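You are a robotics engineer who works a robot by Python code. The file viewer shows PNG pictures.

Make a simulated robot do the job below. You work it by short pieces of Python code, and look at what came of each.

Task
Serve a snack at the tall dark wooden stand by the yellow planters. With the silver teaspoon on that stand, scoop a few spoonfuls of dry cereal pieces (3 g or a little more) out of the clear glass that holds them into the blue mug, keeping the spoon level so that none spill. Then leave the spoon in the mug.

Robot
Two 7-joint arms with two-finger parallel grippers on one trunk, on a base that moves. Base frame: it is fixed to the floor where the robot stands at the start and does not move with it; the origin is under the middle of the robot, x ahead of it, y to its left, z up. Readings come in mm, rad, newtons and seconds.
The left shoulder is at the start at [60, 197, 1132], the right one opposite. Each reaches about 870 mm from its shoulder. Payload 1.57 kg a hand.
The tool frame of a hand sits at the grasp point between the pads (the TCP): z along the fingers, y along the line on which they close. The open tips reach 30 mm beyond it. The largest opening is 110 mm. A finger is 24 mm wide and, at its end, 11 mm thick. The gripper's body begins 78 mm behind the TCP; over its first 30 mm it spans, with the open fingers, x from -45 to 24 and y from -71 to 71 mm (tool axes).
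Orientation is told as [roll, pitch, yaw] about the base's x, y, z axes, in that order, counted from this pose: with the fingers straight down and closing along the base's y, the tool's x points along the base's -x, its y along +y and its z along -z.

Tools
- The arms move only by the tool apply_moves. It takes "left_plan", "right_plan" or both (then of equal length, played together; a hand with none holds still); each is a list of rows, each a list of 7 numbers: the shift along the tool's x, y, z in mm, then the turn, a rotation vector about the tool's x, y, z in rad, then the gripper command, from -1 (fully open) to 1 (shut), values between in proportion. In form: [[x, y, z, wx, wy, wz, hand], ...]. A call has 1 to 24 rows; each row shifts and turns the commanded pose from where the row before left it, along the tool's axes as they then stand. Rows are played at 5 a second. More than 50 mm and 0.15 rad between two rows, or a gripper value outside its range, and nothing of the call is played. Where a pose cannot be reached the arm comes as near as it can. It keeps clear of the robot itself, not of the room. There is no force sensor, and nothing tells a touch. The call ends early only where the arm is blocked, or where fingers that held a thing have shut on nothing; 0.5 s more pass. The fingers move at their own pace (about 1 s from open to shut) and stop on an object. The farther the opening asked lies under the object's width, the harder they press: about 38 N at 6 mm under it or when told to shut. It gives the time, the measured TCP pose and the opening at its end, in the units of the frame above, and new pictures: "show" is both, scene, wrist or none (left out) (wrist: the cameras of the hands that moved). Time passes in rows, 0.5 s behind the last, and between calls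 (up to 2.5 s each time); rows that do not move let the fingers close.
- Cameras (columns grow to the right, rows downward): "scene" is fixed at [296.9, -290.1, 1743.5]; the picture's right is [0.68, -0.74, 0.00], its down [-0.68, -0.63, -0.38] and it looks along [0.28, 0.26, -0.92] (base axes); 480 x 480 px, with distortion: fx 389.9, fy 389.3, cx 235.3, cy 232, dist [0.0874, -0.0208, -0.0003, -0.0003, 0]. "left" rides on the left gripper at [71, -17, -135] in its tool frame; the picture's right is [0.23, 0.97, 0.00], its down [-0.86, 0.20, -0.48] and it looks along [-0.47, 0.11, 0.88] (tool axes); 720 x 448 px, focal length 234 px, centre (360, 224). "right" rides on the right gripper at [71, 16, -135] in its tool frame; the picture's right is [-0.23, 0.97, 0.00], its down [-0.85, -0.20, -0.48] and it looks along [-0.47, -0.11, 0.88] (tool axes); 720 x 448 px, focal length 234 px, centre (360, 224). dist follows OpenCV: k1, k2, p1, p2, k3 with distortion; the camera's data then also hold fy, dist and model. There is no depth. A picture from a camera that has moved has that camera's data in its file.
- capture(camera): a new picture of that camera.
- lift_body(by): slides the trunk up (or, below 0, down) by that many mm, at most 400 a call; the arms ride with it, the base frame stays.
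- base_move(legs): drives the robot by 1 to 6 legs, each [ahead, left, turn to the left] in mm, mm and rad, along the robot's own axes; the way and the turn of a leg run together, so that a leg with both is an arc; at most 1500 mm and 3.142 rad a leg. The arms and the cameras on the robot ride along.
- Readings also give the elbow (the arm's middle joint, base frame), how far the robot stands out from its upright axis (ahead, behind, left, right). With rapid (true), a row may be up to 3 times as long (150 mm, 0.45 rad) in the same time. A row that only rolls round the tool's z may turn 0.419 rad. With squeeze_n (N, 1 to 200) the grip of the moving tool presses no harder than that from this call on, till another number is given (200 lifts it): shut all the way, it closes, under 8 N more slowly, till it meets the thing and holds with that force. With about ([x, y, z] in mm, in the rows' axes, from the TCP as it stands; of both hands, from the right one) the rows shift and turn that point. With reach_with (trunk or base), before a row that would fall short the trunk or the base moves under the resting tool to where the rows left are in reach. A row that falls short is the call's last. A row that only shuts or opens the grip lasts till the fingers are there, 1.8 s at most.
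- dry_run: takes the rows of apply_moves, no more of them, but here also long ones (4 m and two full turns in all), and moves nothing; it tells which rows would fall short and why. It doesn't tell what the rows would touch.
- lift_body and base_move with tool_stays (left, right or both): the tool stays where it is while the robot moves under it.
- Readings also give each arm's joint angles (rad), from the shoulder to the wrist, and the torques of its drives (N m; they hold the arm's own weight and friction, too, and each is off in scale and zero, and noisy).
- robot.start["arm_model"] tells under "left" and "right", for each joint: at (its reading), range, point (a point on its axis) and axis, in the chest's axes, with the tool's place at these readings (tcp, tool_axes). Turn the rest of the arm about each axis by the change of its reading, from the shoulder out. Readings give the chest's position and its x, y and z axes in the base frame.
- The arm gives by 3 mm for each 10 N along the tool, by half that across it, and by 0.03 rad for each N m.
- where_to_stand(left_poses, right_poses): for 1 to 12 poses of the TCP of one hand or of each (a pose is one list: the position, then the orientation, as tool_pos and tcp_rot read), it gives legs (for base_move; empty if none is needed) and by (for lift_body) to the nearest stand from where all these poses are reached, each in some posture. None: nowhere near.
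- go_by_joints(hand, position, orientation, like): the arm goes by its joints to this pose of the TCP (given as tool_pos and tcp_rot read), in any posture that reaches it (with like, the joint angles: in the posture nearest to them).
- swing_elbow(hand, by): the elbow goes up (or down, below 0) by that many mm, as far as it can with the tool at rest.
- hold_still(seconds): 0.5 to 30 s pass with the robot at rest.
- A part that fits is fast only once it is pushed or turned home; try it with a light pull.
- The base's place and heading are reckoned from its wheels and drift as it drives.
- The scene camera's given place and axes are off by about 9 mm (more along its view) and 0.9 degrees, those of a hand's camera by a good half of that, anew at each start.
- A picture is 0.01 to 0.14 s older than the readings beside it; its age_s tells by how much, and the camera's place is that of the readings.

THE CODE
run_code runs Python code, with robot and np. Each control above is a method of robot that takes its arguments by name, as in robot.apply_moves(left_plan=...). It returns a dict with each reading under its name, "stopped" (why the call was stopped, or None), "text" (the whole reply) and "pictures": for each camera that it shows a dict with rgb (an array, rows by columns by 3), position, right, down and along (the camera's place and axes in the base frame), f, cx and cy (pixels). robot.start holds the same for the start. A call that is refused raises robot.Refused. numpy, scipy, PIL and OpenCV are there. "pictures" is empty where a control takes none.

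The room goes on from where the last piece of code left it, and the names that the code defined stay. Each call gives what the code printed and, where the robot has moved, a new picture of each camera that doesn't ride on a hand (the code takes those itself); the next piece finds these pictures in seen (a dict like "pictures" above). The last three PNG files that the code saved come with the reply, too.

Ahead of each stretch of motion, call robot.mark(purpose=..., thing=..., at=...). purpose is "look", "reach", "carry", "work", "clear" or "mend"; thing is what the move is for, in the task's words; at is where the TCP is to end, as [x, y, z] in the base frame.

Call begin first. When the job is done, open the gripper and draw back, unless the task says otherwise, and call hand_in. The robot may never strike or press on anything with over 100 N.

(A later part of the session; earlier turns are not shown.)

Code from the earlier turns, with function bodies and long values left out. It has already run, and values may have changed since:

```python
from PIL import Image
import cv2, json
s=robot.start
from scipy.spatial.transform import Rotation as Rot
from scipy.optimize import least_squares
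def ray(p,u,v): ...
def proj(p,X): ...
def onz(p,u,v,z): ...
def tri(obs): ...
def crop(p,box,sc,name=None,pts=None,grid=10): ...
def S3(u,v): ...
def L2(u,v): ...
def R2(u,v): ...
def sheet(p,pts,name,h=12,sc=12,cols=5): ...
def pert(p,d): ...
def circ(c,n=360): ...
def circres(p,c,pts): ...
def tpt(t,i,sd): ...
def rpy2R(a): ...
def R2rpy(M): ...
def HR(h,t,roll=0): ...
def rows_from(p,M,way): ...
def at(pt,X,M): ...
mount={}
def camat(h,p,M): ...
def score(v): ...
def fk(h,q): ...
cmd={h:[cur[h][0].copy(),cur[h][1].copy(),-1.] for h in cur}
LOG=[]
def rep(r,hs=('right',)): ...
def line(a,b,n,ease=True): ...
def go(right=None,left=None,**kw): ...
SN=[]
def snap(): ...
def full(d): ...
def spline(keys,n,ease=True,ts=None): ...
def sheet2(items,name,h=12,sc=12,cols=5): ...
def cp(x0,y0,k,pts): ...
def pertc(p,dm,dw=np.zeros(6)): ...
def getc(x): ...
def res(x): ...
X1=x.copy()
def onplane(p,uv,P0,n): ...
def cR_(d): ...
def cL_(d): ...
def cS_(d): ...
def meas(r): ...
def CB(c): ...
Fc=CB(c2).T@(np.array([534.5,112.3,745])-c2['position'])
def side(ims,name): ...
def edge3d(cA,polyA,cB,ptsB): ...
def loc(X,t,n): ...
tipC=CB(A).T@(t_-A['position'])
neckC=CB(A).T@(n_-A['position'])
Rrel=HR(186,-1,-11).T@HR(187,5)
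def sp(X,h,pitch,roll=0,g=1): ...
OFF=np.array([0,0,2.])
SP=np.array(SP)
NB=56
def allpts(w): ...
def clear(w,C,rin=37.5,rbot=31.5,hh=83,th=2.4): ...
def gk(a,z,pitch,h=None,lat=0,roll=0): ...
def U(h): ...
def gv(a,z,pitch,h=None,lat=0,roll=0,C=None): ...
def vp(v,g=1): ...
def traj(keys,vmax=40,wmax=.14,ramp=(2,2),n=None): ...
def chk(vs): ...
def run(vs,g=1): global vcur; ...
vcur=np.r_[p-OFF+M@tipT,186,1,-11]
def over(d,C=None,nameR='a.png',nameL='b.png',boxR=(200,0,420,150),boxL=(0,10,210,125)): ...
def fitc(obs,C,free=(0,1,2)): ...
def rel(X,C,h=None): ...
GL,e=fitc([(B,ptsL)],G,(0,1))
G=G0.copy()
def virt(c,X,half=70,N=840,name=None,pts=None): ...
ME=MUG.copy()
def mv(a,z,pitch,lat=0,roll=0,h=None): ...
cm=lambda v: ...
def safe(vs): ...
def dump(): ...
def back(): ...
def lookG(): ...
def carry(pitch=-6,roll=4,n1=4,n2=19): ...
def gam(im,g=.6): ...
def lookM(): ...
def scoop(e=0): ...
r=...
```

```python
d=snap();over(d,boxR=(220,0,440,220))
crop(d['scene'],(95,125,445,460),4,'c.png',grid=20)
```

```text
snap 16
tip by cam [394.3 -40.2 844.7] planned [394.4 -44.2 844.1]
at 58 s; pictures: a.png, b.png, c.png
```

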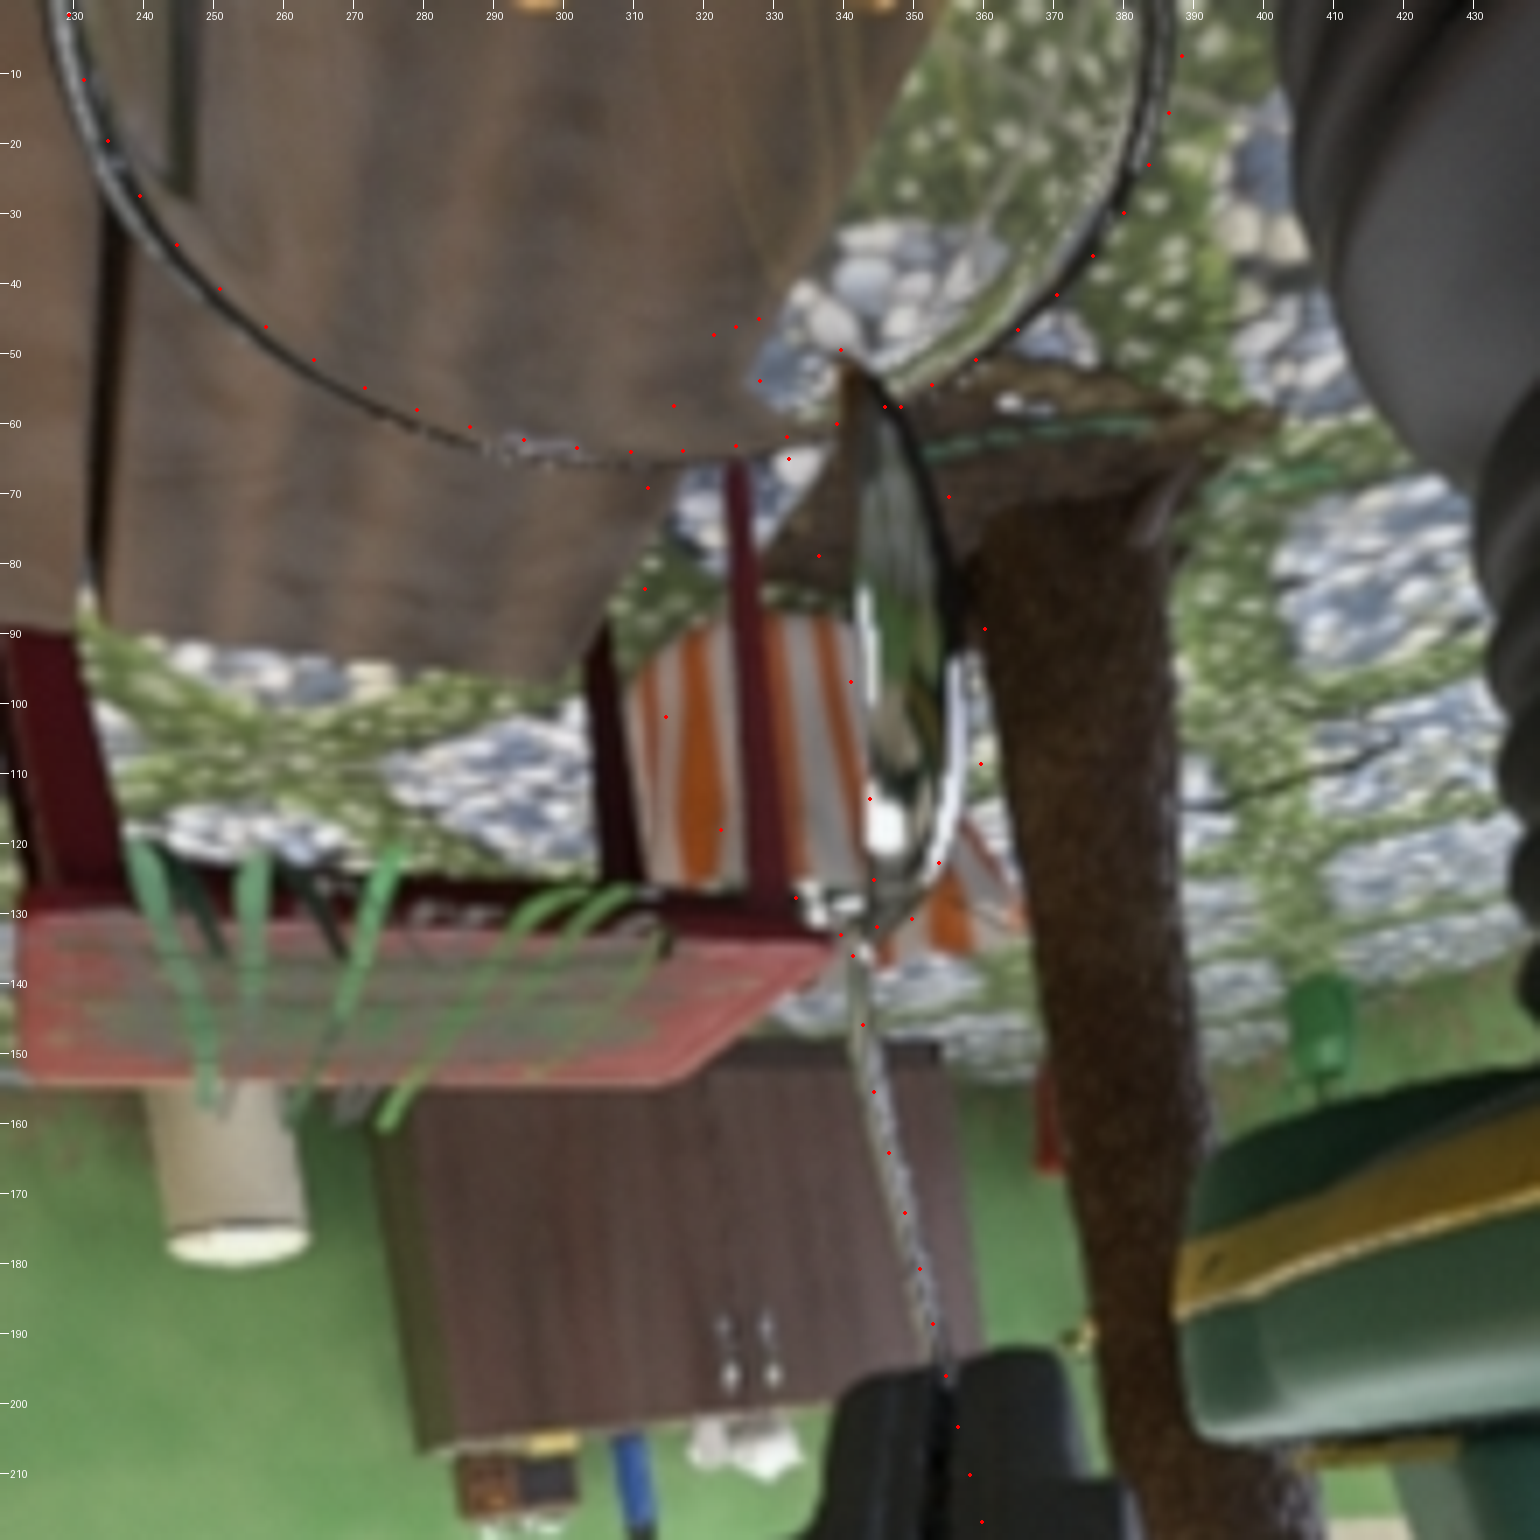

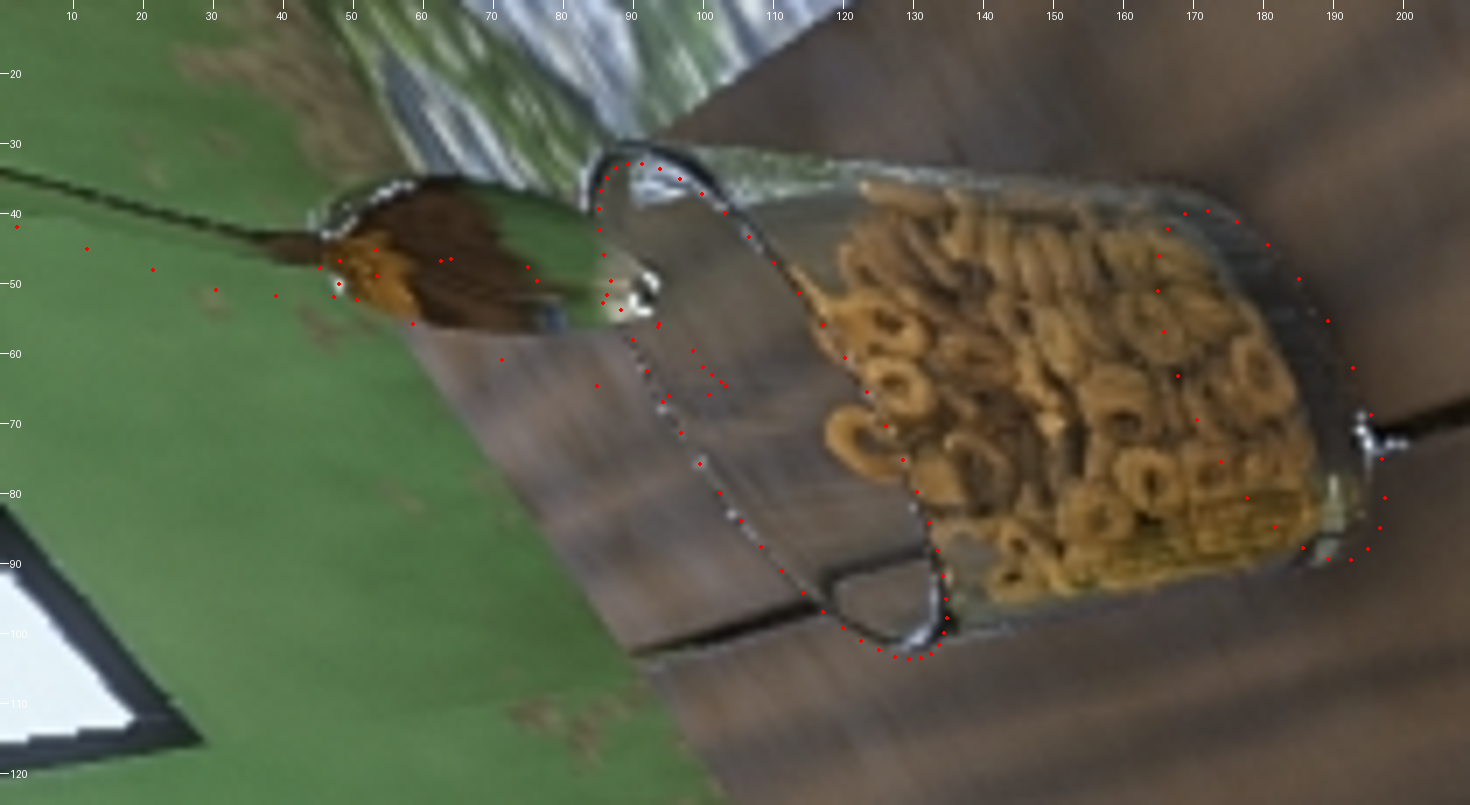

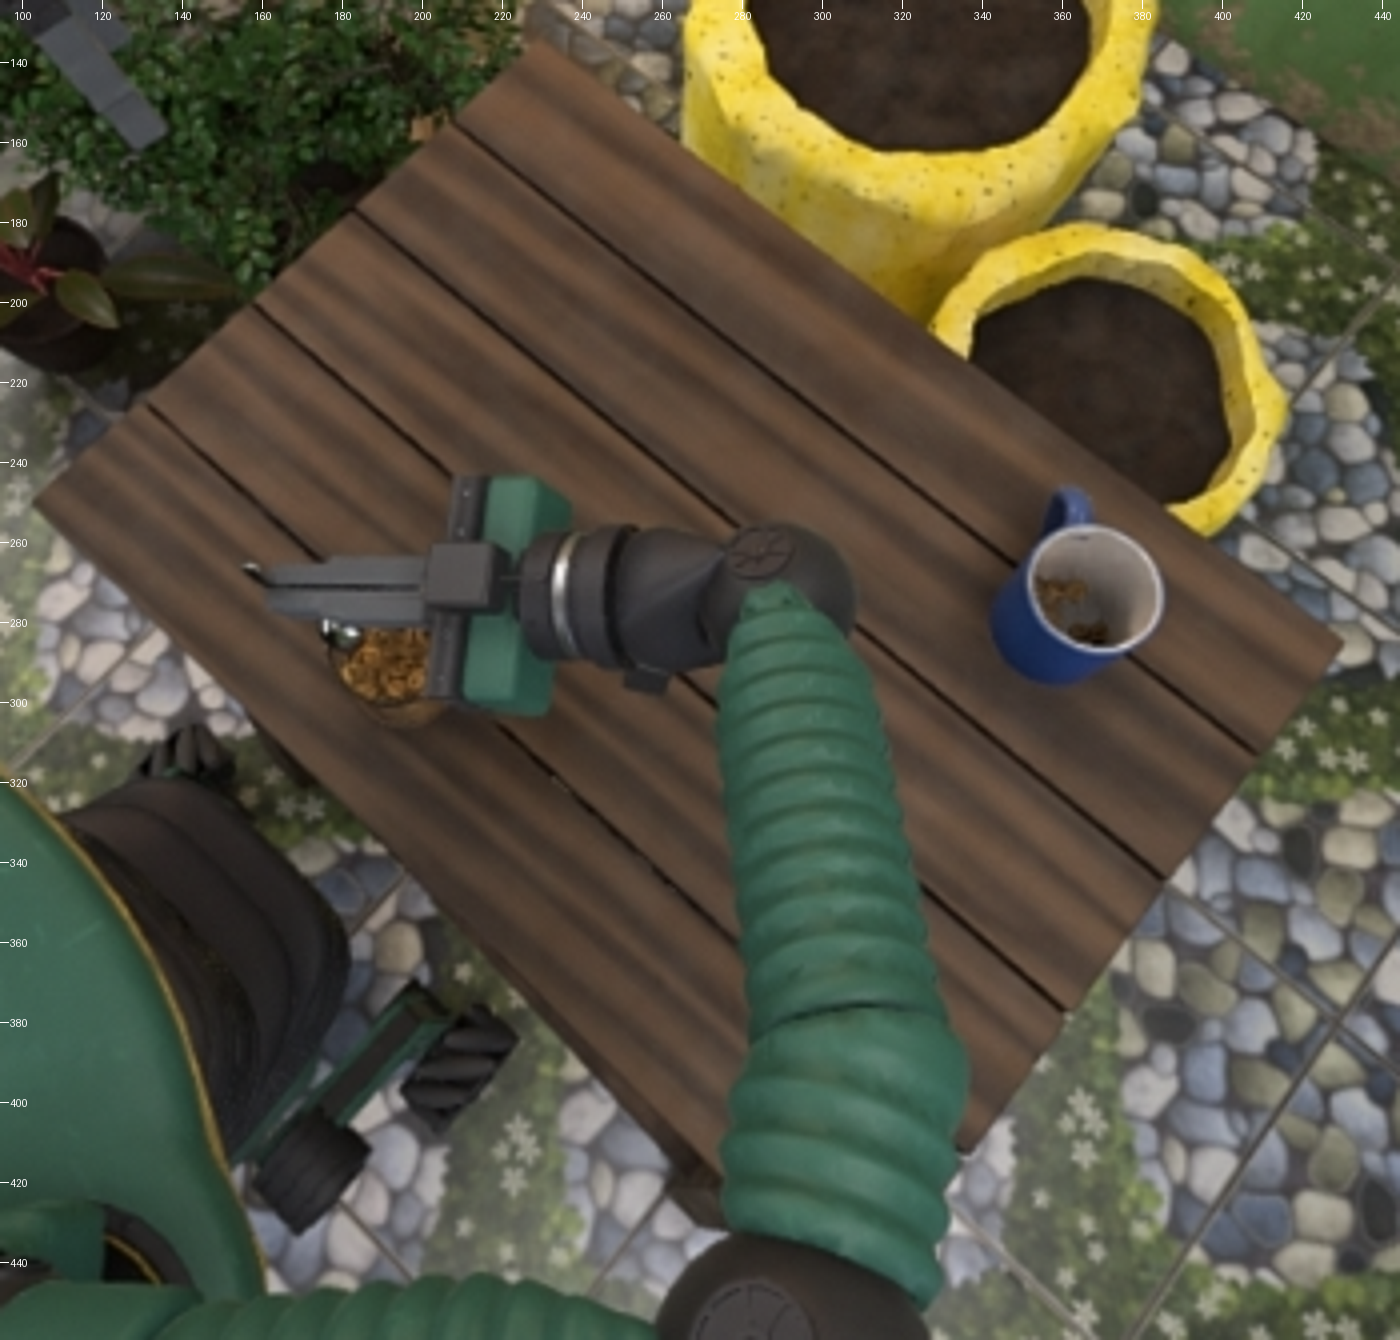

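```python
A,B,Cc=cR_(d),cL_(d),cS_(d)
def avg(cam,n=8):
    return np.mean([robot.capture(camera=cam)['pictures'][cam]['rgb'].astype(float) for i in range(n)],0)
im=avg('scene');ref=SN[13]['scene']['rgb'].astype(float)
gain=np.median((ref+1)/(im+1),axis=(0,1));df=np.abs(cv2.GaussianBlur(im*gain-ref,(0,0),.8)).max(2)
Image.fromarray(np.clip(df*10,0,255).astype('uint8')).resize((1200,1200)).save('c.png')
side([crop(d['scene'],(145,250,215,310),11),gam(crop({'rgb':im.astype('uint8')},(345,250,390,295),15))],'a.png')
side([gam(crop(d['right'],(310,35,400,255),5)),virt(B,G[:3]+[-15,10,45],N=1000,half=70)],'b.png')
```

```text
at 58 s; pictures: c.png, a.png, b.png
```

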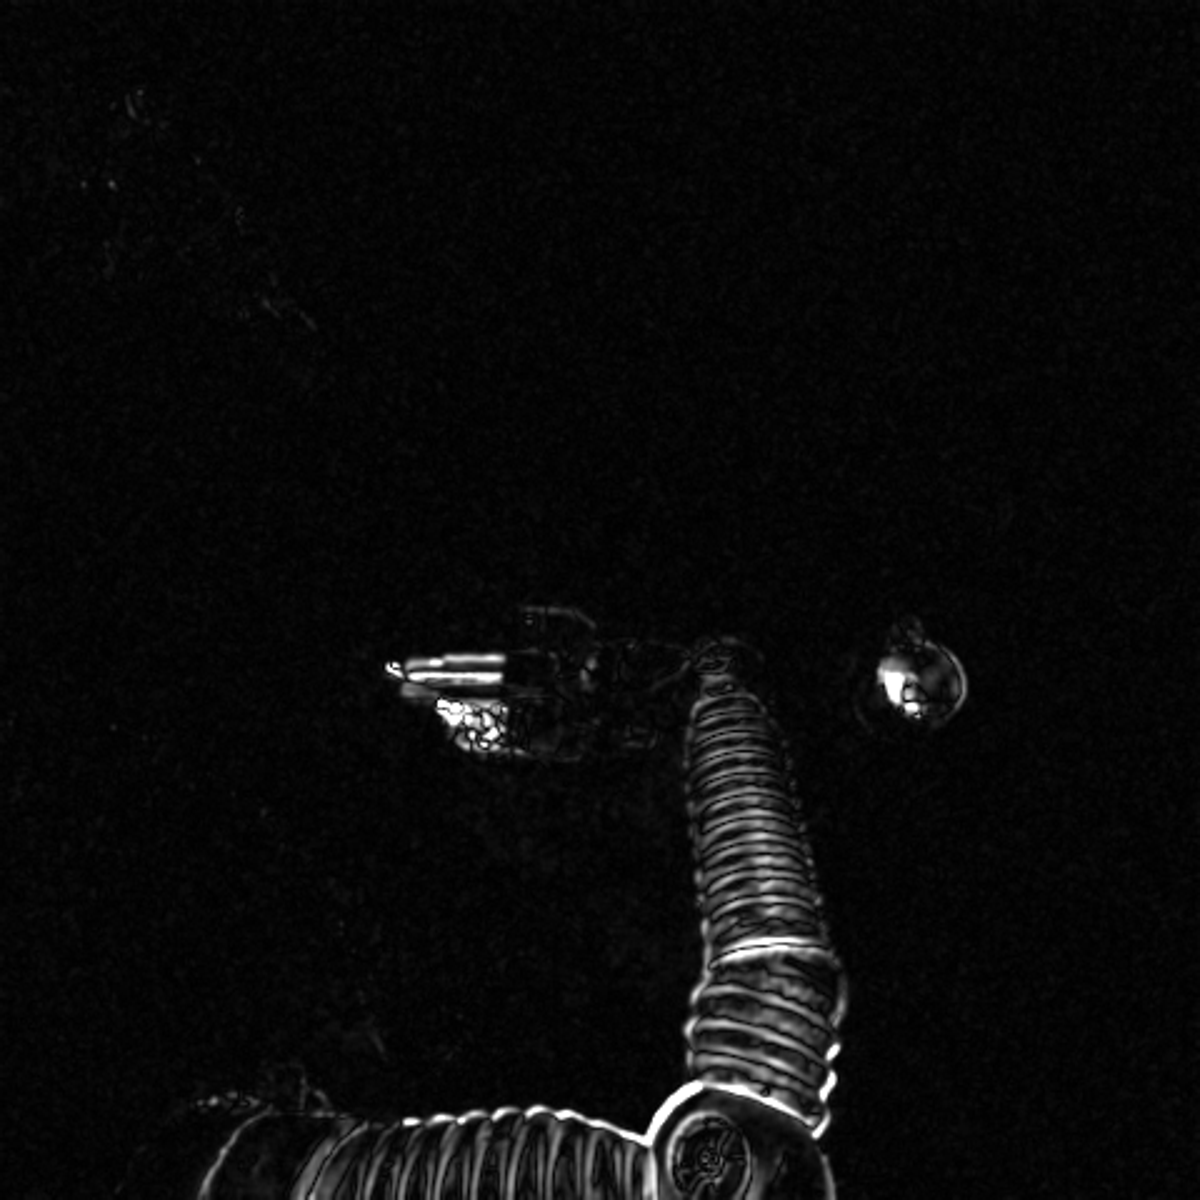

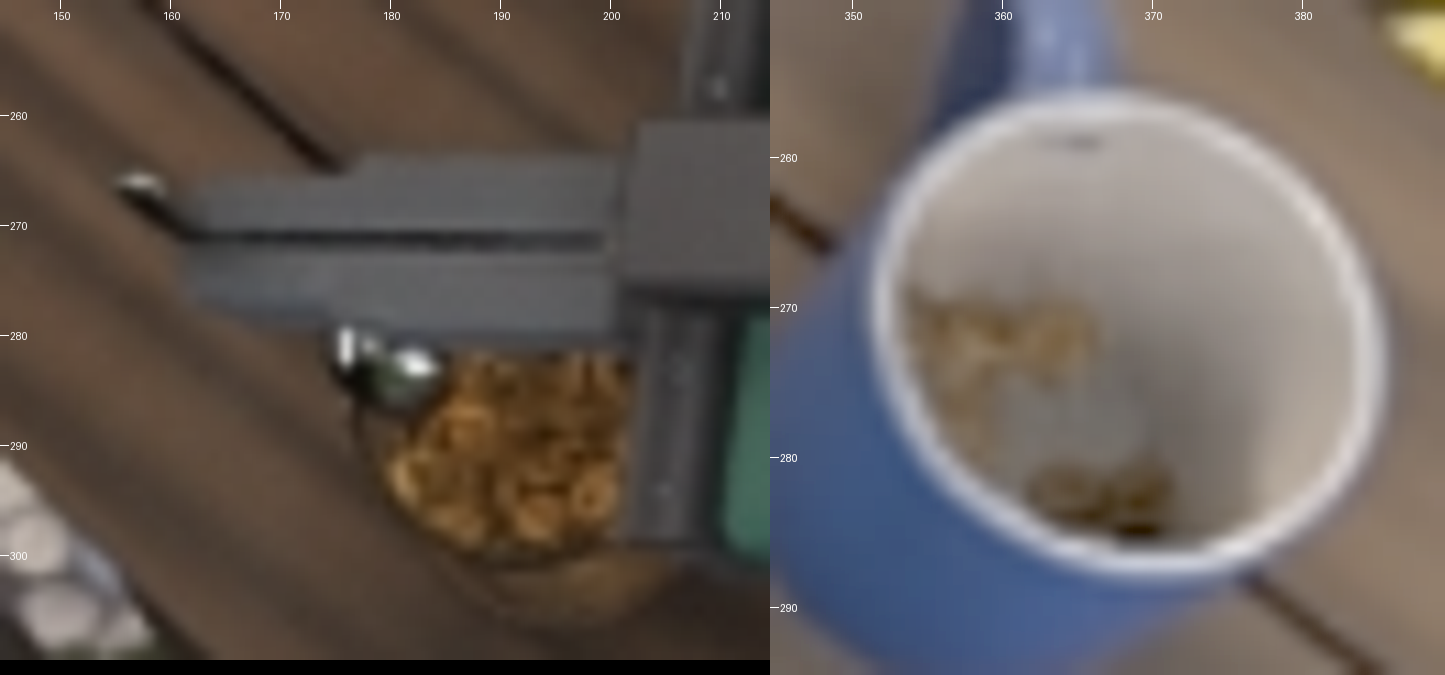

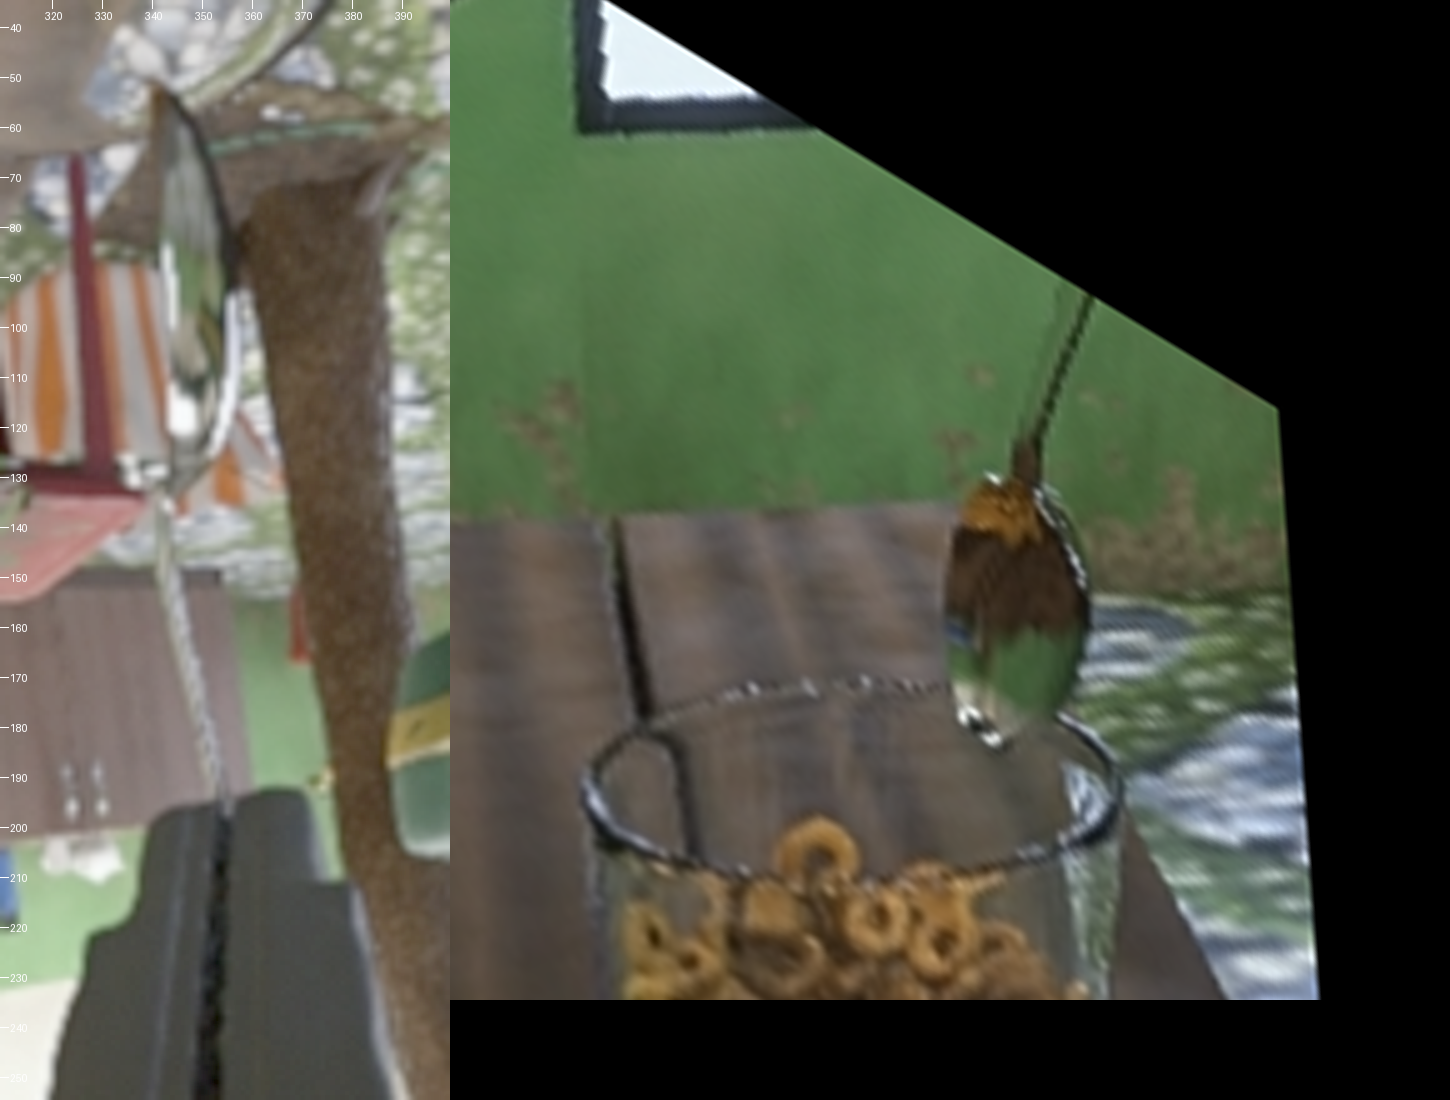

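```python
Rm=np.stack([mount['right'][k] for k in('right','down','along')],1)@Rot.from_rotvec(X1[15:18]).as_matrix()
def totool(A,X):return Rm@(CB(A).T@(X-A['position'])-Fc)+[12,0,30]
def shifted(B,dv):
    B=dict(B);B['position']=B['position']+dv;return B
for k,pr,pl,rimR in[(13,[(322,52),(338.3,138)],[(100.3,63.8),(44,51.7)],cp(200,0,7,[(220,15),(262,150),(330,250),(420,325),(520,392),(630,435),(750,450),(1020,395),(1130,340),(1215,268),(1285,160),(1312,20)])),
                    (16,[(340.3,50.7),(341.7,134)],[(93.5,53),(45,44.8)],cp(220,0,7,[(65,15),(105,160),(170,255),(260,338),(370,408),(490,447),(620,465),(740,455),(920,388),(1020,320),(1100,230),(1145,120),(1158,15)]))]:
    A=cR_(SN[k]);GR,e=fitc([(A,rimR)],G);B=shifted(cL_(SN[k]),GR[:3]-GL[:3])
    T_=[tri([(A,*a),(B,*b)]) for a,b in zip(pr,pl)];print(k,GR,e,T_)
    print('  tool',[totool(A,t[0]).round(1) for t in T_],np.linalg.norm(T_[0][0]-T_[1][0]),'rel',rel(T_[0][0],GR))
print(Rm@(tipC-Fc)+[12,0,30],Rm@(neckC-Fc)+[12,0,30],Rrel.T[:,0])
print(totool(A,tri([(A,352.3,185),(B,0,36)])[0]),tri([(A,352.3,185),(B,0,36)]))
Cs=shifted(cS_(d),GR[:3]-GL[:3]);o_,d_=ray(Cs,157.3,266);t=np.linspace(700,900,2001);X=o_+t[:,None]*d_;i=np.argmin(abs(np.linalg.norm(X-T_[0][0],axis=1)-139.5));print('end',totool(A,X[i]))
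```

```text
13 [402.398 -47.507 835.382  38.734] 1.22 [(array([397.1, -39. , 845.4]), [1.3, 1.3]), (array([386.7, -27.1, 890.6]), [0.2, 0.2])]
  tool [array([100.7,   0.9,  30. ]), array([53. , -1.2, 26.3])] 47.883295625927886 rel [-9.7  2.4 10. ]
16 [401.441 -47.59  834.897  38.734] 0.7 [(array([384.6, -43. , 843.2]), [1.1, 1.1]), (array([380.4, -25.2, 885.9]), [0.2, 0.2])]
  tool [array([99.2, 11.4, 33.5]), array([53.9,  1.3, 32. ])] 46.451802979001734 rel [-15.3  -8.4   8.3]
[99.891  1.833 30.11 ] [54.637 -0.714 23.879] [0.994 0.017 0.105]
[21.006 -0.831 29.24 ] (array([374. , -16.6, 917.2]), [2.4, 2.4])
end [-38.612  -6.456  21.024]
at 58 s; pictures: none, as the robot has not moved
```

```python
xs=np.array([45.3,10.0,2.4]);xs/=np.linalg.norm(xs);zs=np.array([0,1.,0]);zs-=xs*(xs@zs);zs/=np.linalg.norm(zs)
Rrel=np.stack([xs,np.cross(zs,xs),zs],1).T;tipT=np.array([99.2,11.7,33.5])
tipC=Rm.T@(tipT-[12,0,30])+Fc
FP=np.array([(x,y,z) for x in np.linspace(-12,12,9) for y in(-12,12) for z in(30,27,24,20,15,10,6)]+[(x,y,z) for x in(-12,12) for y in(-19,19) for z in range(-78,8,4)]+[(x,y,-78) for x in(-45,24) for y in range(-70,71,5)])
def clear(w,C,rin=37.5,rbot=31.5,hh=83,th=2.4):
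    Q=allpts(w)-C[:3];rr=np.hypot(Q[:,0],Q[:,1]);a=np.array([rin+th/2,-th/2]);b=np.array([rbot+th/2,-hh]);q=np.c_[rr,Q[:,2]]
    t=np.clip((q-a)@(b-a)/((b-a)@(b-a)),0,1);dd=np.linalg.norm(q-a-t[:,None]*(b-a),axis=1)-th/2
    return [round(float(v),1) for v in(dd[:NB].min(),dd[NB:len(SP)].min(),dd[len(SP):].min())]
def vof(p,M):
    Ms=M@Rrel.T;x=Ms[:,0];h=np.degrees(np.arctan2(x[1],x[0]));h=h+360 if h<180 else h;pt=-np.degrees(np.arcsin(x[2]))
    E=HR(h,-pt).T@Ms;return np.r_[p-OFF+M@tipT,h,pt,np.degrees(np.arctan2(E[2,1],E[1,1]))]
vcur=vof(*cmd['right'][:2]);print(vcur,rel(vcur[:3],G,316),np.abs(vp(vcur)[1]-cmd['right'][1]).max())
H=365;HM=318
def mv(a,z,pitch,lat=0,roll=0,h=None):return gv(a,z,pitch,HM if h is None else h,lat,roll,ME)
for a,z in[(-11,-32),(-7,-45),(3,-55),(14,-60),(23,-59),(28,-51),(30,-38),(31,-26),(32,-14),(32,-1),(25,24)]:
    for pt in np.arange(85,-10,-1.):
        c=clear(vp(gv(a,z,pt)),G)
        if min(c[1:])<4 or c[0]<3:break
    print(a,z,pt+1,clear(vp(gv(a,z,pt+1)),G))
way=[vp(v) for v in[gv(-10,10,73),gv(-11,-32,73),gv(23,-59,56),gv(31,-26,28),gv(25,30,-3),mv(19,28,-3),mv(15,-15,35),mv(0,-40,72),mv(0,20,72),gv(-10,20,73)]]
print(robot.dry_run(right_plan=rows_from(*cmd['right'][:2],way))['text']);print([(w[0]-243*w[1][:,2]).round() for w in way])
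```

```text
[ 384.699  -47.182  842.634  282.941   68.014 -109.853] [-14.9  -8.9   6.6] 8.326672684688674e-16
-11 -32 67.0 [3.0, 12.5, 45.1]
-7 -45 62.0 [3.5, 4.6, 32.5]
3 -55 59.0 [11.3, 4.5, 19.6]
14 -60 56.0 [19.2, 5.1, 9.6]
23 -59 59.0 [11.0, 16.3, 4.4]
28 -51 52.0 [6.5, 15.3, 4.4]
30 -38 36.0 [5.2, 5.1, 10.3]
31 -26 27.0 [5.0, 4.9, 13.8]
32 -14 17.0 [4.7, 4.2, 15.5]
32 -1 7.0 [5.5, 4.9, 15.5]
25 24 -8.0 [22.7, 12.8, 17.1]
right hand would fall short: row 5, 6, 7 (row 5: the arm would meet the robot's body; short by 5.0 mm and 0.209 rad; another posture of the arm reaches the last pose; with reach_with the robot looks for a place from which the rows are in reach)
[array([ 370., -326.,  953.]), array([ 369., -326.,  911.]), array([ 374., -325.,  866.]), array([ 350., -328.,  854.]), array([ 338., -329.,  849.]), array([ 451., -477.,  850.]), array([ 457., -482.,  881.]), array([ 485., -508.,  905.]), array([ 485., -508.,  965.]), array([ 370., -326.,  963.])]
at 58 s; pictures: scene
```

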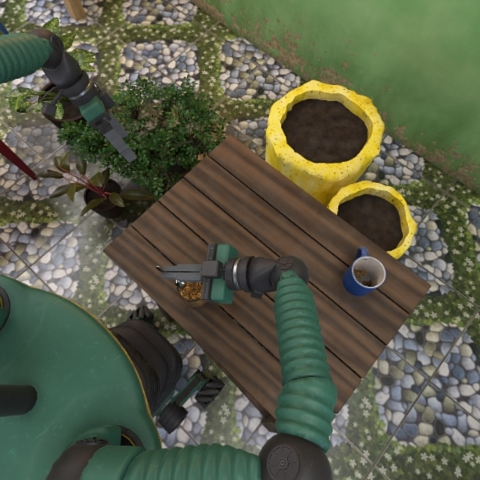

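```python
AM=s['arm_model']['right'];RG=np.array(AM['range'])
def fkall(q):
    Tm=np.eye(4);Ps=[];As=[]
    for i in range(7):
        Ps.append(Tm[:3,:3]@AM['point'][i]+Tm[:3,3]);As.append(Tm[:3,:3]@AM['axis'][i])
        Rr=Rot.from_rotvec(np.array(AM['axis'][i])*(q[i]-AM['at'][i])).as_matrix();t=np.eye(4);t[:3,:3]=Rr;t[:3,3]=np.array(AM['point'][i])-Rr@np.array(AM['point'][i]);Tm=Tm@t
    o=np.array([3,0,1049.]);return Tm[:3,:3]@AM['tcp']+Tm[:3,3]+o,Tm[:3,:3]@np.array(AM['tool_axes']).T,np.array(Ps)+o,np.array(As)
def ikpath(q,way,n=8):
    q=np.array(q,float);out=[]
    for w in way:
        p,M,_,_=fkall(q)
        for pt,Mt,_ in line((p,M,0),(w[0],w[1],0),n,False):
            for it in range(3):
                p,M,Ps,As=fkall(q);J=np.r_[np.cross(As,p-Ps).T/1000,As.T];e=np.r_[(pt-p)/1000,Rot.from_matrix(Mt@M.T).as_rotvec()]
                q+=J.T@np.linalg.solve(J@J.T+1e-5*np.eye(6),e)
        out.append((q.copy(),fkall(q)[2][3]))
    return out
q0=LOG[-1]['right_joint angles']
for H,HM in[(365,318),(375,325),(385,325),(395,325)]:
    way=[vp(v) for v in[gv(-10,10,73),gv(-11,-32,73),gv(23,-59,58),gv(31,-26,28),gv(25,30,-3),(gv(25,30,-3)+mv(19,28,-3))/2,mv(19,28,-3),mv(15,-15,35),mv(0,-40,72),mv(0,20,72),gv(-10,20,73)]]
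    print(H,HM,robot.dry_run(right_plan=rows_from(*cmd['right'][:2],way))['text'])
    for q,e in ikpath(q0,way):print('   ',q.round(2),e.round())
```

```text
365 318 right hand would fall short: row 5, 6, 7, 8 (row 5: the arm would meet the robot's body; short by 5.0 mm and 0.209 rad; another posture of the arm reaches the last pose; with reach_with the robot looks for a place from which the rows are in reach)
    [ 1.44  1.5   1.21  2.18  0.06  0.9  -2.48] [ 135. -500. 1060.]
    [ 1.41  1.57  1.11  2.13  0.01  0.9  -2.54] [ 141. -498. 1035.]
    [ 1.4   1.72  1.08  2.03 -0.13  0.92 -2.77] [ 144. -492.  989.]
    [ 1.54  1.86  1.09  2.09 -0.34  0.95 -3.17] [ 100. -489.  947.]
    [ 1.66  2.    1.12  2.11 -0.51  1.02 -3.56] [  69. -474.  907.]
    [ 1.64  2.04  1.31  1.82 -0.43  0.94 -3.56] [  75. -471.  901.]
    [ 1.39  2.08  1.55  1.4  -0.37  0.76 -3.58] [ 144. -457.  899.]
    [ 1.38  1.9   1.44  1.42 -0.14  0.71 -2.99] [ 152. -476.  945.]
    [ 1.26  1.74  1.34  1.24  0.1   0.82 -2.43] [ 187. -476.  989.]
    [ 1.29  1.63  1.38  1.32  0.13  0.78 -2.34] [ 180. -484. 1026.]
    [ 1.46  1.54  1.27  2.19 -0.01  0.9  -2.38] [ 128. -502. 1048.]
375 325 right hand would fall short: row 5, 6, 7, 8 (row 5: the arm would meet the robot's body; short by 5.0 mm and 0.227 rad; another posture of the arm reaches the last pose; with reach_with the robot looks for a place from which the rows are in reach)
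    [ 1.3   1.49  1.21  2.01  0.05  1.12 -2.46] [ 175. -487. 1063.]
    [ 1.28  1.56  1.13  1.96 -0.01  1.12 -2.52] [ 181. -485. 1039.]
    [ 1.26  1.71  1.12  1.86 -0.13  1.13 -2.75] [ 184. -478.  993.]
    [ 1.4   1.85  1.16  1.92 -0.31  1.16 -3.16] [ 143. -481.  951.]
    [ 1.5   2.    1.22  1.95 -0.47  1.23 -3.56] [ 113. -471.  910.]
    [ 1.52  2.02  1.38  1.64 -0.39  1.16 -3.57] [ 109. -472.  910.]
    [ 1.3   2.03  1.57  1.21 -0.32  0.98 -3.61] [ 168. -456.  912.]
    [ 1.29  1.88  1.45  1.23 -0.13  0.94 -2.99] [ 176. -470.  953.]
    [ 1.15  1.75  1.36  1.01  0.06  1.06 -2.39] [ 216. -461.  989.]
    [ 1.19  1.64  1.39  1.1   0.09  1.02 -2.3 ] [ 207. -471. 1023.]
    [ 1.34  1.56  1.3   2.02 -0.04  1.12 -2.34] [ 166. -491. 1043.]
385 325 right hand would fall short: row 5, 6, 7, 8 (row 5: the arm would meet the robot's body; short by 6.0 mm and 0.244 rad; another posture of the arm reaches the last pose; with reach_with the robot looks for a place from which the rows are in reach)
    [ 1.16  1.49  1.22  1.83  0.03  1.32 -2.44] [ 215. -469. 1062.]
    [ 1.14  1.56  1.15  1.78 -0.03  1.32 -2.5 ] [ 220. -465. 1038.]
    [ 1.12  1.71  1.15  1.68 -0.14  1.34 -2.74] [ 224. -457.  994.]
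    [ 1.25  1.85  1.21  1.74 -0.3   1.36 -3.16] [ 186. -466.  953.]
    [ 1.34  2.    1.3   1.77 -0.44  1.43 -3.57] [ 159. -460.  913.]
    [ 1.45  2.01  1.41  1.53 -0.38  1.29 -3.58] [ 130. -469.  913.]
    [ 1.3   2.04  1.58  1.21 -0.32  0.98 -3.6 ] [ 168. -455.  911.]
    [ 1.29  1.88  1.46  1.23 -0.14  0.94 -2.98] [ 176. -470.  952.]
    [ 1.15  1.75  1.36  1.01  0.06  1.06 -2.38] [ 216. -461.  988.]
    [ 1.19  1.64  1.39  1.1   0.08  1.02 -2.3 ] [ 207. -471. 1022.]
    [ 1.2   1.57  1.31  1.84 -0.06  1.33 -2.33] [ 206. -473. 1040.]
395 325 right hand would fall short: row 5, 6, 7, 8 (row 5: the arm would meet the robot's body; short by 7.0 mm and 0.279 rad; another posture of the arm reaches the last pose; with reach_with the robot looks for a place from which the rows are in reach)
    [ 1.02  1.51  1.22  1.65  0.01  1.53 -2.44] [ 253. -443. 1058.]
    [ 0.99  1.58  1.16  1.6  -0.05  1.53 -2.49] [ 258. -439. 1034.]
    [ 0.96  1.72  1.18  1.5  -0.16  1.54 -2.74] [ 262. -429.  992.]
    [ 1.09  1.85  1.26  1.56 -0.3   1.57 -3.17] [ 229. -442.  954.]
    [ 1.16  1.99  1.37  1.58 -0.42  1.63 -3.59] [ 205. -440.  918.]
    [ 1.37  2.    1.45  1.41 -0.37  1.42 -3.59] [ 153. -464.  916.]
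    [ 1.3   2.04  1.59  1.21 -0.34  0.98 -3.59] [ 168. -454.  909.]
    [ 1.29  1.89  1.47  1.23 -0.15  0.94 -2.97] [ 175. -470.  950.]
    [ 1.16  1.76  1.38  1.01  0.04  1.06 -2.38] [ 215. -461.  987.]
    [ 1.19  1.65  1.41  1.1   0.06  1.02 -2.29] [ 207. -471. 1020.]
    [ 1.05  1.59  1.34  1.66 -0.08  1.53 -2.31] [ 245. -449. 1035.]
at 58 s; pictures: scene
```

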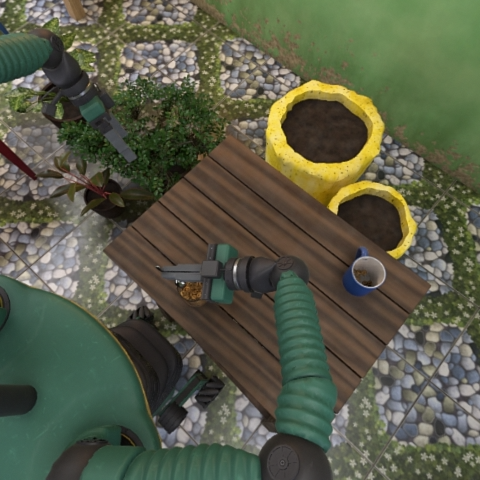

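```python
def ik(w,q3,q0):
    def f(x):
        q=np.r_[x[:2],q3,x[2:]];p,M,_,_=fkall(q);return np.r_[(p-w[0])/300,Rot.from_matrix(w[1]@M.T).as_rotvec()]
    o=least_squares(f,np.delete(q0,2));q=np.r_[o.x[:2],q3,o.x[2:]];return q,o.cost
H,HM=365,318
for nm,v in[('steep',gv(-11,-32,73)),('level',gv(25,30,-3)),('mug',mv(19,28,-3)),('dump',mv(0,-40,72)),('mug300',mv(19,28,-3,h=300)),('dump300',mv(0,-40,72,h=300))]:
    q=np.array([1.4,1.7,1.2,1.8,-.1,.9,-3.]);print(nm)
    for q3 in(1.2,.9,.7,.5,.3,.1):
        q,c=ik(vp(v),q3,q);print('  ',q.round(2),fkall(q)[2][3].round(),'q7+2pi',round(q[6]+2*np.pi,2),'flip q5',round(q[4]-np.pi,2),round(c,5))
```

```text
steep
   [ 1.48  1.72  1.2   2.13 -0.22  0.92 -2.33] [ 121. -497.  990.] q7+2pi 3.95 flip q5 -3.36 0.0
   [ 1.23  1.29  0.9   2.13  0.43  0.98 -2.94] [ 187. -475. 1116.] q7+2pi 3.34 flip q5 -2.71 0.0
   [ 1.05  1.12  0.7   2.13  0.68  1.1  -3.18] [ 224. -438. 1163.] q7+2pi 3.1 flip q5 -2.46 0.0
   [ 0.87  1.01  0.5   2.13  0.85  1.24 -3.34] [ 253. -399. 1191.] q7+2pi 2.95 flip q5 -2.29 0.0
   [ 0.68  0.94  0.3   2.13  0.97  1.37 -3.44] [ 277. -359. 1207.] q7+2pi 2.84 flip q5 -2.17 0.0
   [ 0.49  0.91  0.1   2.13  1.07  1.51 -3.53] [ 297. -320. 1214.] q7+2pi 2.76 flip q5 -2.07 0.0
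level
   [ 1.77  2.22  1.2   2.11 -0.74  1.16 -3.34] [  46. -438.  852.] q7+2pi 2.94 flip q5 -3.89 0.0
   [ 1.4   1.59  0.9   2.11  0.1   0.92 -4.14] [ 142. -497. 1022.] q7+2pi 2.14 flip q5 -3.04 0.0
   [ 1.18  1.37  0.7   2.11  0.49  1.01 -4.5 ] [ 200. -474. 1087.] q7+2pi 1.78 flip q5 -2.65 0.0
   [ 0.97  1.23  0.5   2.11  0.74  1.16 -4.73] [ 246. -436. 1127.] q7+2pi 1.55 flip q5 -2.41 0.0
   [ 0.76  1.14  0.3   2.11  0.91  1.31 -4.89] [ 283. -393. 1149.] q7+2pi 1.4 flip q5 -2.24 0.0
   [ 0.55  1.1   0.1   2.11  1.03  1.47 -5.  ] [ 313. -347. 1159.] q7+2pi 1.29 flip q5 -2.11 0.0
mug
   [ 1.33  1.78  1.2   1.4   0.33  0.75 -4.02] [ 165. -481.  974.] q7+2pi 2.26 flip q5 -2.81 0.0
   [ 1.2   1.55  0.9   1.4   0.84  0.9  -4.32] [ 199. -476. 1034.] q7+2pi 1.96 flip q5 -2.3 0.0
   [ 1.09  1.44  0.7   1.4   1.1   1.03 -4.43] [ 225. -462. 1065.] q7+2pi 1.85 flip q5 -2.04 0.0
   [ 0.96  1.35  0.5   1.4   1.3   1.17 -4.49] [ 251. -442. 1087.] q7+2pi 1.79 flip q5 -1.84 0.0
   [ 0.83  1.3   0.3   1.4   1.48  1.31 -4.52] [ 276. -417. 1101.] q7+2pi 1.77 flip q5 -1.66 0.0
   [ 0.69  1.27  0.1   1.4   1.64  1.44 -4.52] [ 299. -390. 1108.] q7+2pi 1.76 flip q5 -1.5 0.0
dump
   [ 1.23  1.64  1.2   1.24  0.34  0.84 -2.57] [ 195. -477. 1016.] q7+2pi 3.72 flip q5 -2.8 0.0
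   [ 1.12  1.46  0.9   1.24  0.78  0.95 -2.8 ] [ 220. -465. 1063.] q7+2pi 3.49 flip q5 -2.36 0.0
   [ 1.03  1.36  0.7   1.24  1.02  1.06 -2.89] [ 239. -451. 1088.] q7+2pi 3.39 flip q5 -2.12 0.0
   [ 0.93  1.29  0.5   1.24  1.22  1.17 -2.95] [ 259. -432. 1105.] q7+2pi 3.33 flip q5 -1.92 0.0
   [ 0.81  1.25  0.3   1.24  1.4   1.28 -2.99] [ 278. -411. 1117.] q7+2pi 3.3 flip q5 -1.74 0.0
   [ 0.69  1.23  0.1   1.24  1.56  1.4  -3.  ] [ 297. -388. 1123.] q7+2pi 3.29 flip q5 -1.58 0.0
mug300
   [ 1.41  1.85  1.2   1.73  1.08  0.32 -4.84] [ 141. -483.  954.] q7+2pi 1.44 flip q5 -2.06 0.0
   [ 1.23  1.52  0.9   1.73  1.57  0.68 -5.03] [ 192. -480. 1043.] q7+2pi 1.25 flip q5 -1.57 0.0
   [ 1.08  1.37  0.7   1.73  1.73  0.89 -5.01] [ 228. -459. 1086.] q7+2pi 1.28 flip q5 -1.41 0.0
   [ 0.92  1.26  0.5   1.73  1.86  1.08 -4.96] [ 260. -429. 1115.] q7+2pi 1.33 flip q5 -1.28 0.0
   [ 0.75  1.2   0.3   1.73  1.98  1.24 -4.89] [ 288. -395. 1132.] q7+2pi 1.39 flip q5 -1.16 0.0
   [ 0.58  1.17  0.1   1.73  2.1   1.38 -4.82] [ 312. -359. 1140.] q7+2pi 1.46 flip q5 -1.04 0.0
dump300
   [ 1.36  1.64  1.2   1.65  0.97  0.36 -3.2 ] [ 159. -492. 1018.] q7+2pi 3.08 flip q5 -2.18 0.0
   [ 1.2   1.37  0.9   1.65  1.45  0.65 -3.43] [ 198. -475. 1092.] q7+2pi 2.85 flip q5 -1.69 0.0
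   [ 1.07  1.24  0.7   1.65  1.63  0.83 -3.44] [ 225. -452. 1126.] q7+2pi 2.85 flip q5 -1.52 0.0
   [ 0.93  1.15  0.5   1.65  1.76  0.99 -3.41] [ 251. -424. 1150.] q7+2pi 2.87 flip q5 -1.38 0.0
   [ 0.78  1.09  0.3   1.65  1.87  1.13 -3.37] [ 274. -395. 1164.] q7+2pi 2.91 flip q5 -1.27 0.0
   [ 0.63  1.06  0.1   1.65  1.98  1.26 -3.32] [ 296. -364. 1171.] q7+2pi 2.96 flip q5 -1.16 0.0
at 58 s; pictures: none, as the robot has not moved
```

```python
p,M=cmd['right'][:2];qn=np.array(LOG[-1]['right_joint angles'])
def ikf(w,q3):
    q,c=ik(w,q3,np.array([1.,1.1,.7,2.1,.6,1.1,-3.1]));q=q.copy();q[4]-=np.pi;q[5]*=-1;q[6]+=np.pi;return q
for sh,ve,q3 in[((0,0,90),gv(-10,95,73),.5),((0,0,90),gv(-10,95,73),.9),((80,-20,100),gv(70,100,73,345),.7),((120,0,110),gv(100,100,73,330),.8),((150,0,110),gv(100,100,73,330),.6)]:
    w0=(p+sh,M,1);qa=ikpath(qn,[w0])[0][0];w1=vp(ve);qb=ikf(w1,q3);print(sh,qa.round(2),qb.round(2))
    for t in np.linspace(0,1,7):
        a,b,Ps,_=fkall(qa+(qb-qa)*t);print('    ',a.round(),(a+b@tipT).round(),b[:,2].round(2))
```

```text
(0, 0, 90) [ 0.91  1.01  1.33  1.74  0.16  1.38 -1.89] [ 0.84  0.55  0.5   2.24 -2.12 -1.5  -0.03]
     [ 382.  -37. 1040.] [385. -47. 935.] [-0.51  0.76 -0.4 ]
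     [473. -76. 918.] [ 480. -133.  829.] [-0.08  0.62 -0.78]
     [ 563. -138.  880.] [ 578. -214.  808.] [ 0.36  0.41 -0.84]
     [ 615. -158.  909.] [ 648. -233.  843.] [ 0.66  0.41 -0.63]
     [ 595. -126.  956.] [ 654. -179.  887.] [ 0.68  0.63 -0.38]
     [498. -85. 991.] [566. -96. 912.] [ 0.4  0.9 -0.2]
     [ 355.  -83. 1027.] [392. -52. 933.] [-0.06  1.   -0.05]
(0, 0, 90) [ 0.91  1.01  1.33  1.74  0.16  1.38 -1.89] [ 1.18  0.72  0.9   2.24 -2.27 -1.29  0.12]
     [ 382.  -37. 1040.] [385. -47. 935.] [-0.51  0.76 -0.4 ]
     [471. -82. 931.] [ 478. -136.  841.] [-0.08  0.64 -0.76]
     [ 561. -143.  901.] [ 573. -215.  825.] [ 0.37  0.45 -0.81]
     [ 613. -166.  934.] [ 642. -236.  861.] [ 0.67  0.44 -0.6 ]
     [ 596. -137.  983.] [ 651. -185.  907.] [ 0.7   0.63 -0.33]
     [ 502.  -92. 1013.] [567. -99. 931.] [ 0.42  0.89 -0.15]
     [ 355.  -83. 1027.] [392. -52. 933.] [-0.06  1.   -0.05]
(80, -20, 100) [ 0.71  1.11  1.24  1.3   0.11  1.62 -1.85] [ 1.02  0.57  0.7   2.3  -1.84 -1.25 -0.06]
     [ 462.  -57. 1050.] [465. -67. 945.] [-0.51  0.76 -0.4 ]
     [535. -89. 945.] [ 536. -145.  855.] [-0.11  0.63 -0.77]
     [ 607. -154.  903.] [ 609. -230.  829.] [ 0.32  0.4  -0.86]
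     [ 651. -191.  920.] [ 666. -269.  851.] [ 0.64  0.31 -0.7 ]
     [ 639. -173.  961.] [ 679. -237.  887.] [ 0.76  0.46 -0.45]
     [ 559. -123.  996.] [ 617. -154.  913.] [ 0.63  0.74 -0.24]
     [ 424.  -86. 1032.] [469. -69. 938.] [ 0.28  0.96 -0.05]
(120, 0, 110) [ 0.52  1.17  1.21  1.01  0.1   1.72 -1.8 ] [ 1.17  0.52  0.8   2.45 -1.6  -1.14 -0.21]
     [ 502.  -37. 1060.] [505. -47. 955.] [-0.51  0.76 -0.4 ]
     [567. -67. 971.] [ 567. -118.  879.] [-0.11  0.67 -0.74]
     [ 626. -134.  927.] [ 625. -205.  849.] [ 0.29  0.45 -0.85]
     [ 657. -185.  932.] [ 665. -261.  860.] [ 0.61  0.32 -0.73]
     [ 639. -188.  960.] [ 668. -255.  885.] [ 0.77  0.39 -0.5 ]
     [ 564. -151.  992.] [ 612. -192.  907.] [ 0.73  0.62 -0.28]
     [ 440. -106. 1032.] [ 488. -101.  938.] [ 0.52  0.85 -0.05]
(150, 0, 110) [ 0.37  1.24  1.18  0.71  0.08  1.87 -1.78] [ 0.99  0.45  0.6   2.45 -1.56 -1.26 -0.21]
     [ 532.  -37. 1060.] [535. -47. 955.] [-0.51  0.76 -0.4 ]
     [603. -57. 977.] [ 603. -110.  886.] [-0.1   0.65 -0.75]
     [ 668. -124.  934.] [ 667. -199.  860.] [ 0.32  0.4  -0.86]
     [ 697. -177.  941.] [ 708. -258.  873.] [ 0.64  0.27 -0.72]
     [ 670. -182.  965.] [ 702. -254.  895.] [ 0.79  0.37 -0.49]
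     [ 579. -147.  990.] [ 630. -191.  908.] [ 0.73  0.62 -0.29]
     [ 440. -106. 1032.] [ 488. -101.  938.] [ 0.52  0.85 -0.05]
at 58 s; pictures: none, as the robot has not moved
```

```python
def qpos(X,q3,qw,q0):
    f=lambda x:fkall(np.r_[x[0],x[1],q3,x[2],qw])[0]-X
    x=least_squares(f,q0).x;return np.r_[x[0],x[1],q3,x[2],qw]
ve=gv(10,75,73,360);w1=vp(ve);qb=ikf(w1,.5);print(qb.round(2))
for X,qw in[((480,-70,1010),(-.1,.45,-1.8)),((480,-70,1010),(-.5,.35,-1.5)),((480,-70,1020),(-.7,.3,-1.3))]:
    qm=qpos(np.array(X),1.0,qw,[1,.8,2.2]);a,b,_,_=fkall(qm);w0=(a,b,1);qa=ikpath(qn,[w0],20)[0][0];print(qm.round(2),qa.round(2))
    for t in np.linspace(0,1,7):
        a,b,Ps,_=fkall(qa+(qb-qa)*t);print('    ',a.round(),(a+b@tipT).round(),b[:,2].round(2),Ps[3].round(),Ps[5].round())
    ww=spline([cmd['right'],w0],9);print(robot.dry_run(right_plan=rows_from(*cmd['right'][:2],ww))['text'],[min(clear(w,G)) for w in ww],np.linalg.norm(np.array(rows_from(*cmd['right'][:2],ww))[:,3:6],axis=1).max())
```

```text
[ 0.84  0.61  0.5   2.25 -2.06 -1.42 -0.09]
[ 0.68  0.01  1.    2.15 -0.1   0.45 -1.8 ] [ 1.13  0.05  1.47  2.15 -0.2   0.46 -1.71]
     [ 480.  -70. 1010.] [ 541. -154.  994.] [ 0.5   0.12 -0.86] [ 100. -198. 1360.] [ 359. -100. 1219.]
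     [ 544. -103. 1035.] [ 602. -190. 1022.] [ 0.7   0.18 -0.69] [ 115. -227. 1357.] [ 374. -147. 1203.]
     [ 577. -114. 1052.] [ 639. -196. 1031.] [ 0.79  0.32 -0.52] [ 132. -254. 1349.] [ 385. -191. 1178.]
     [ 576. -105. 1052.] [ 649. -173. 1017.] [ 0.77  0.52 -0.38] [ 151. -279. 1338.] [ 390. -231. 1144.]
     [ 538.  -87. 1038.] [ 618. -129.  983.] [ 0.61  0.74 -0.28] [ 170. -302. 1324.] [ 389. -267. 1105.]
     [ 467.  -74. 1018.] [539. -80. 941.] [ 0.35  0.92 -0.18] [ 190. -321. 1306.] [ 381. -297. 1062.]
     [ 372.  -79. 1007.] [412. -51. 913.] [ 0.03  1.   -0.05] [ 209. -337. 1287.] [ 366. -322. 1018.]
every row is in reach [26.4, 26.2, 31.9, 56.9, 87.8, 118.9, 131.5, 138.7, 144.1] 0.20731095862713286
[ 0.61 -0.04  1.    2.24 -0.5   0.35 -1.5 ] [ 1.62  0.05  2.04  2.24 -0.69  0.39 -1.33]
     [ 480.  -70. 1010.] [ 548. -150. 1016.] [ 0.6   0.04 -0.8 ] [  92. -196. 1361.] [ 334.  -79. 1204.]
     [ 527.  -71. 1050.] [ 596. -150. 1046.] [ 0.73  0.24 -0.64] [  98. -229. 1359.] [ 349. -130. 1205.]
     [ 546.  -70. 1072.] [ 621. -142. 1053.] [ 0.75  0.45 -0.49] [ 110. -261. 1352.] [ 363. -179. 1190.]
     [ 538.  -67. 1072.] [ 620. -122. 1035.] [ 0.67  0.64 -0.36] [ 129. -289. 1341.] [ 374. -224. 1160.]
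     [ 504.  -64. 1053.] [587. -94. 996.] [ 0.51  0.82 -0.27] [ 153. -312. 1326.] [ 380. -262. 1118.]
     [ 447.  -66. 1027.] [517. -65. 949.] [ 0.28  0.94 -0.17] [ 180. -328. 1307.] [ 377. -295. 1069.]
     [ 372.  -79. 1007.] [412. -51. 913.] [ 0.03  1.   -0.05] [ 209. -337. 1287.] [ 366. -322. 1018.]
every row is in reach [27.3, 25.2, 35.0, 63.8, 97.6, 122.9, 130.5, 138.9, 143.0] 0.23338327550141436
[ 0.59 -0.1   1.    2.28 -0.7   0.3  -1.3 ] [ 1.85  0.08  2.33  2.28 -1.02  0.41 -1.03]
     [ 480.  -70. 1020.] [ 548. -149. 1035.] [ 0.67  0.01 -0.74] [  85. -203. 1362.] [ 318.  -73. 1201.]
     [ 513.  -59. 1055.] [ 585. -136. 1054.] [ 0.73  0.26 -0.63] [  88. -236. 1359.] [ 335. -122. 1207.]
     [ 524.  -54. 1073.] [ 603. -121. 1054.] [ 0.71  0.49 -0.5 ] [  99. -268. 1352.] [ 351. -173. 1196.]
     [ 514.  -52. 1072.] [ 599. -101. 1032.] [ 0.61  0.69 -0.39] [ 119. -296. 1341.] [ 366. -219. 1167.]
     [ 484.  -54. 1054.] [566. -79. 993.] [ 0.45  0.85 -0.29] [ 145. -318. 1326.] [ 375. -260. 1123.]
     [ 435.  -62. 1028.] [503. -59. 948.] [ 0.24  0.95 -0.18] [ 176. -332. 1307.] [ 376. -293. 1071.]
     [ 372.  -79. 1007.] [412. -51. 913.] [ 0.03  1.   -0.05] [ 209. -337. 1287.] [ 366. -322. 1018.]
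every row is in reach [28.1, 26.1, 39.2, 71.0, 107.2, 129.5, 138.9, 147.4, 152.3] 0.2471947472682989
at 58 s; pictures: scene
```

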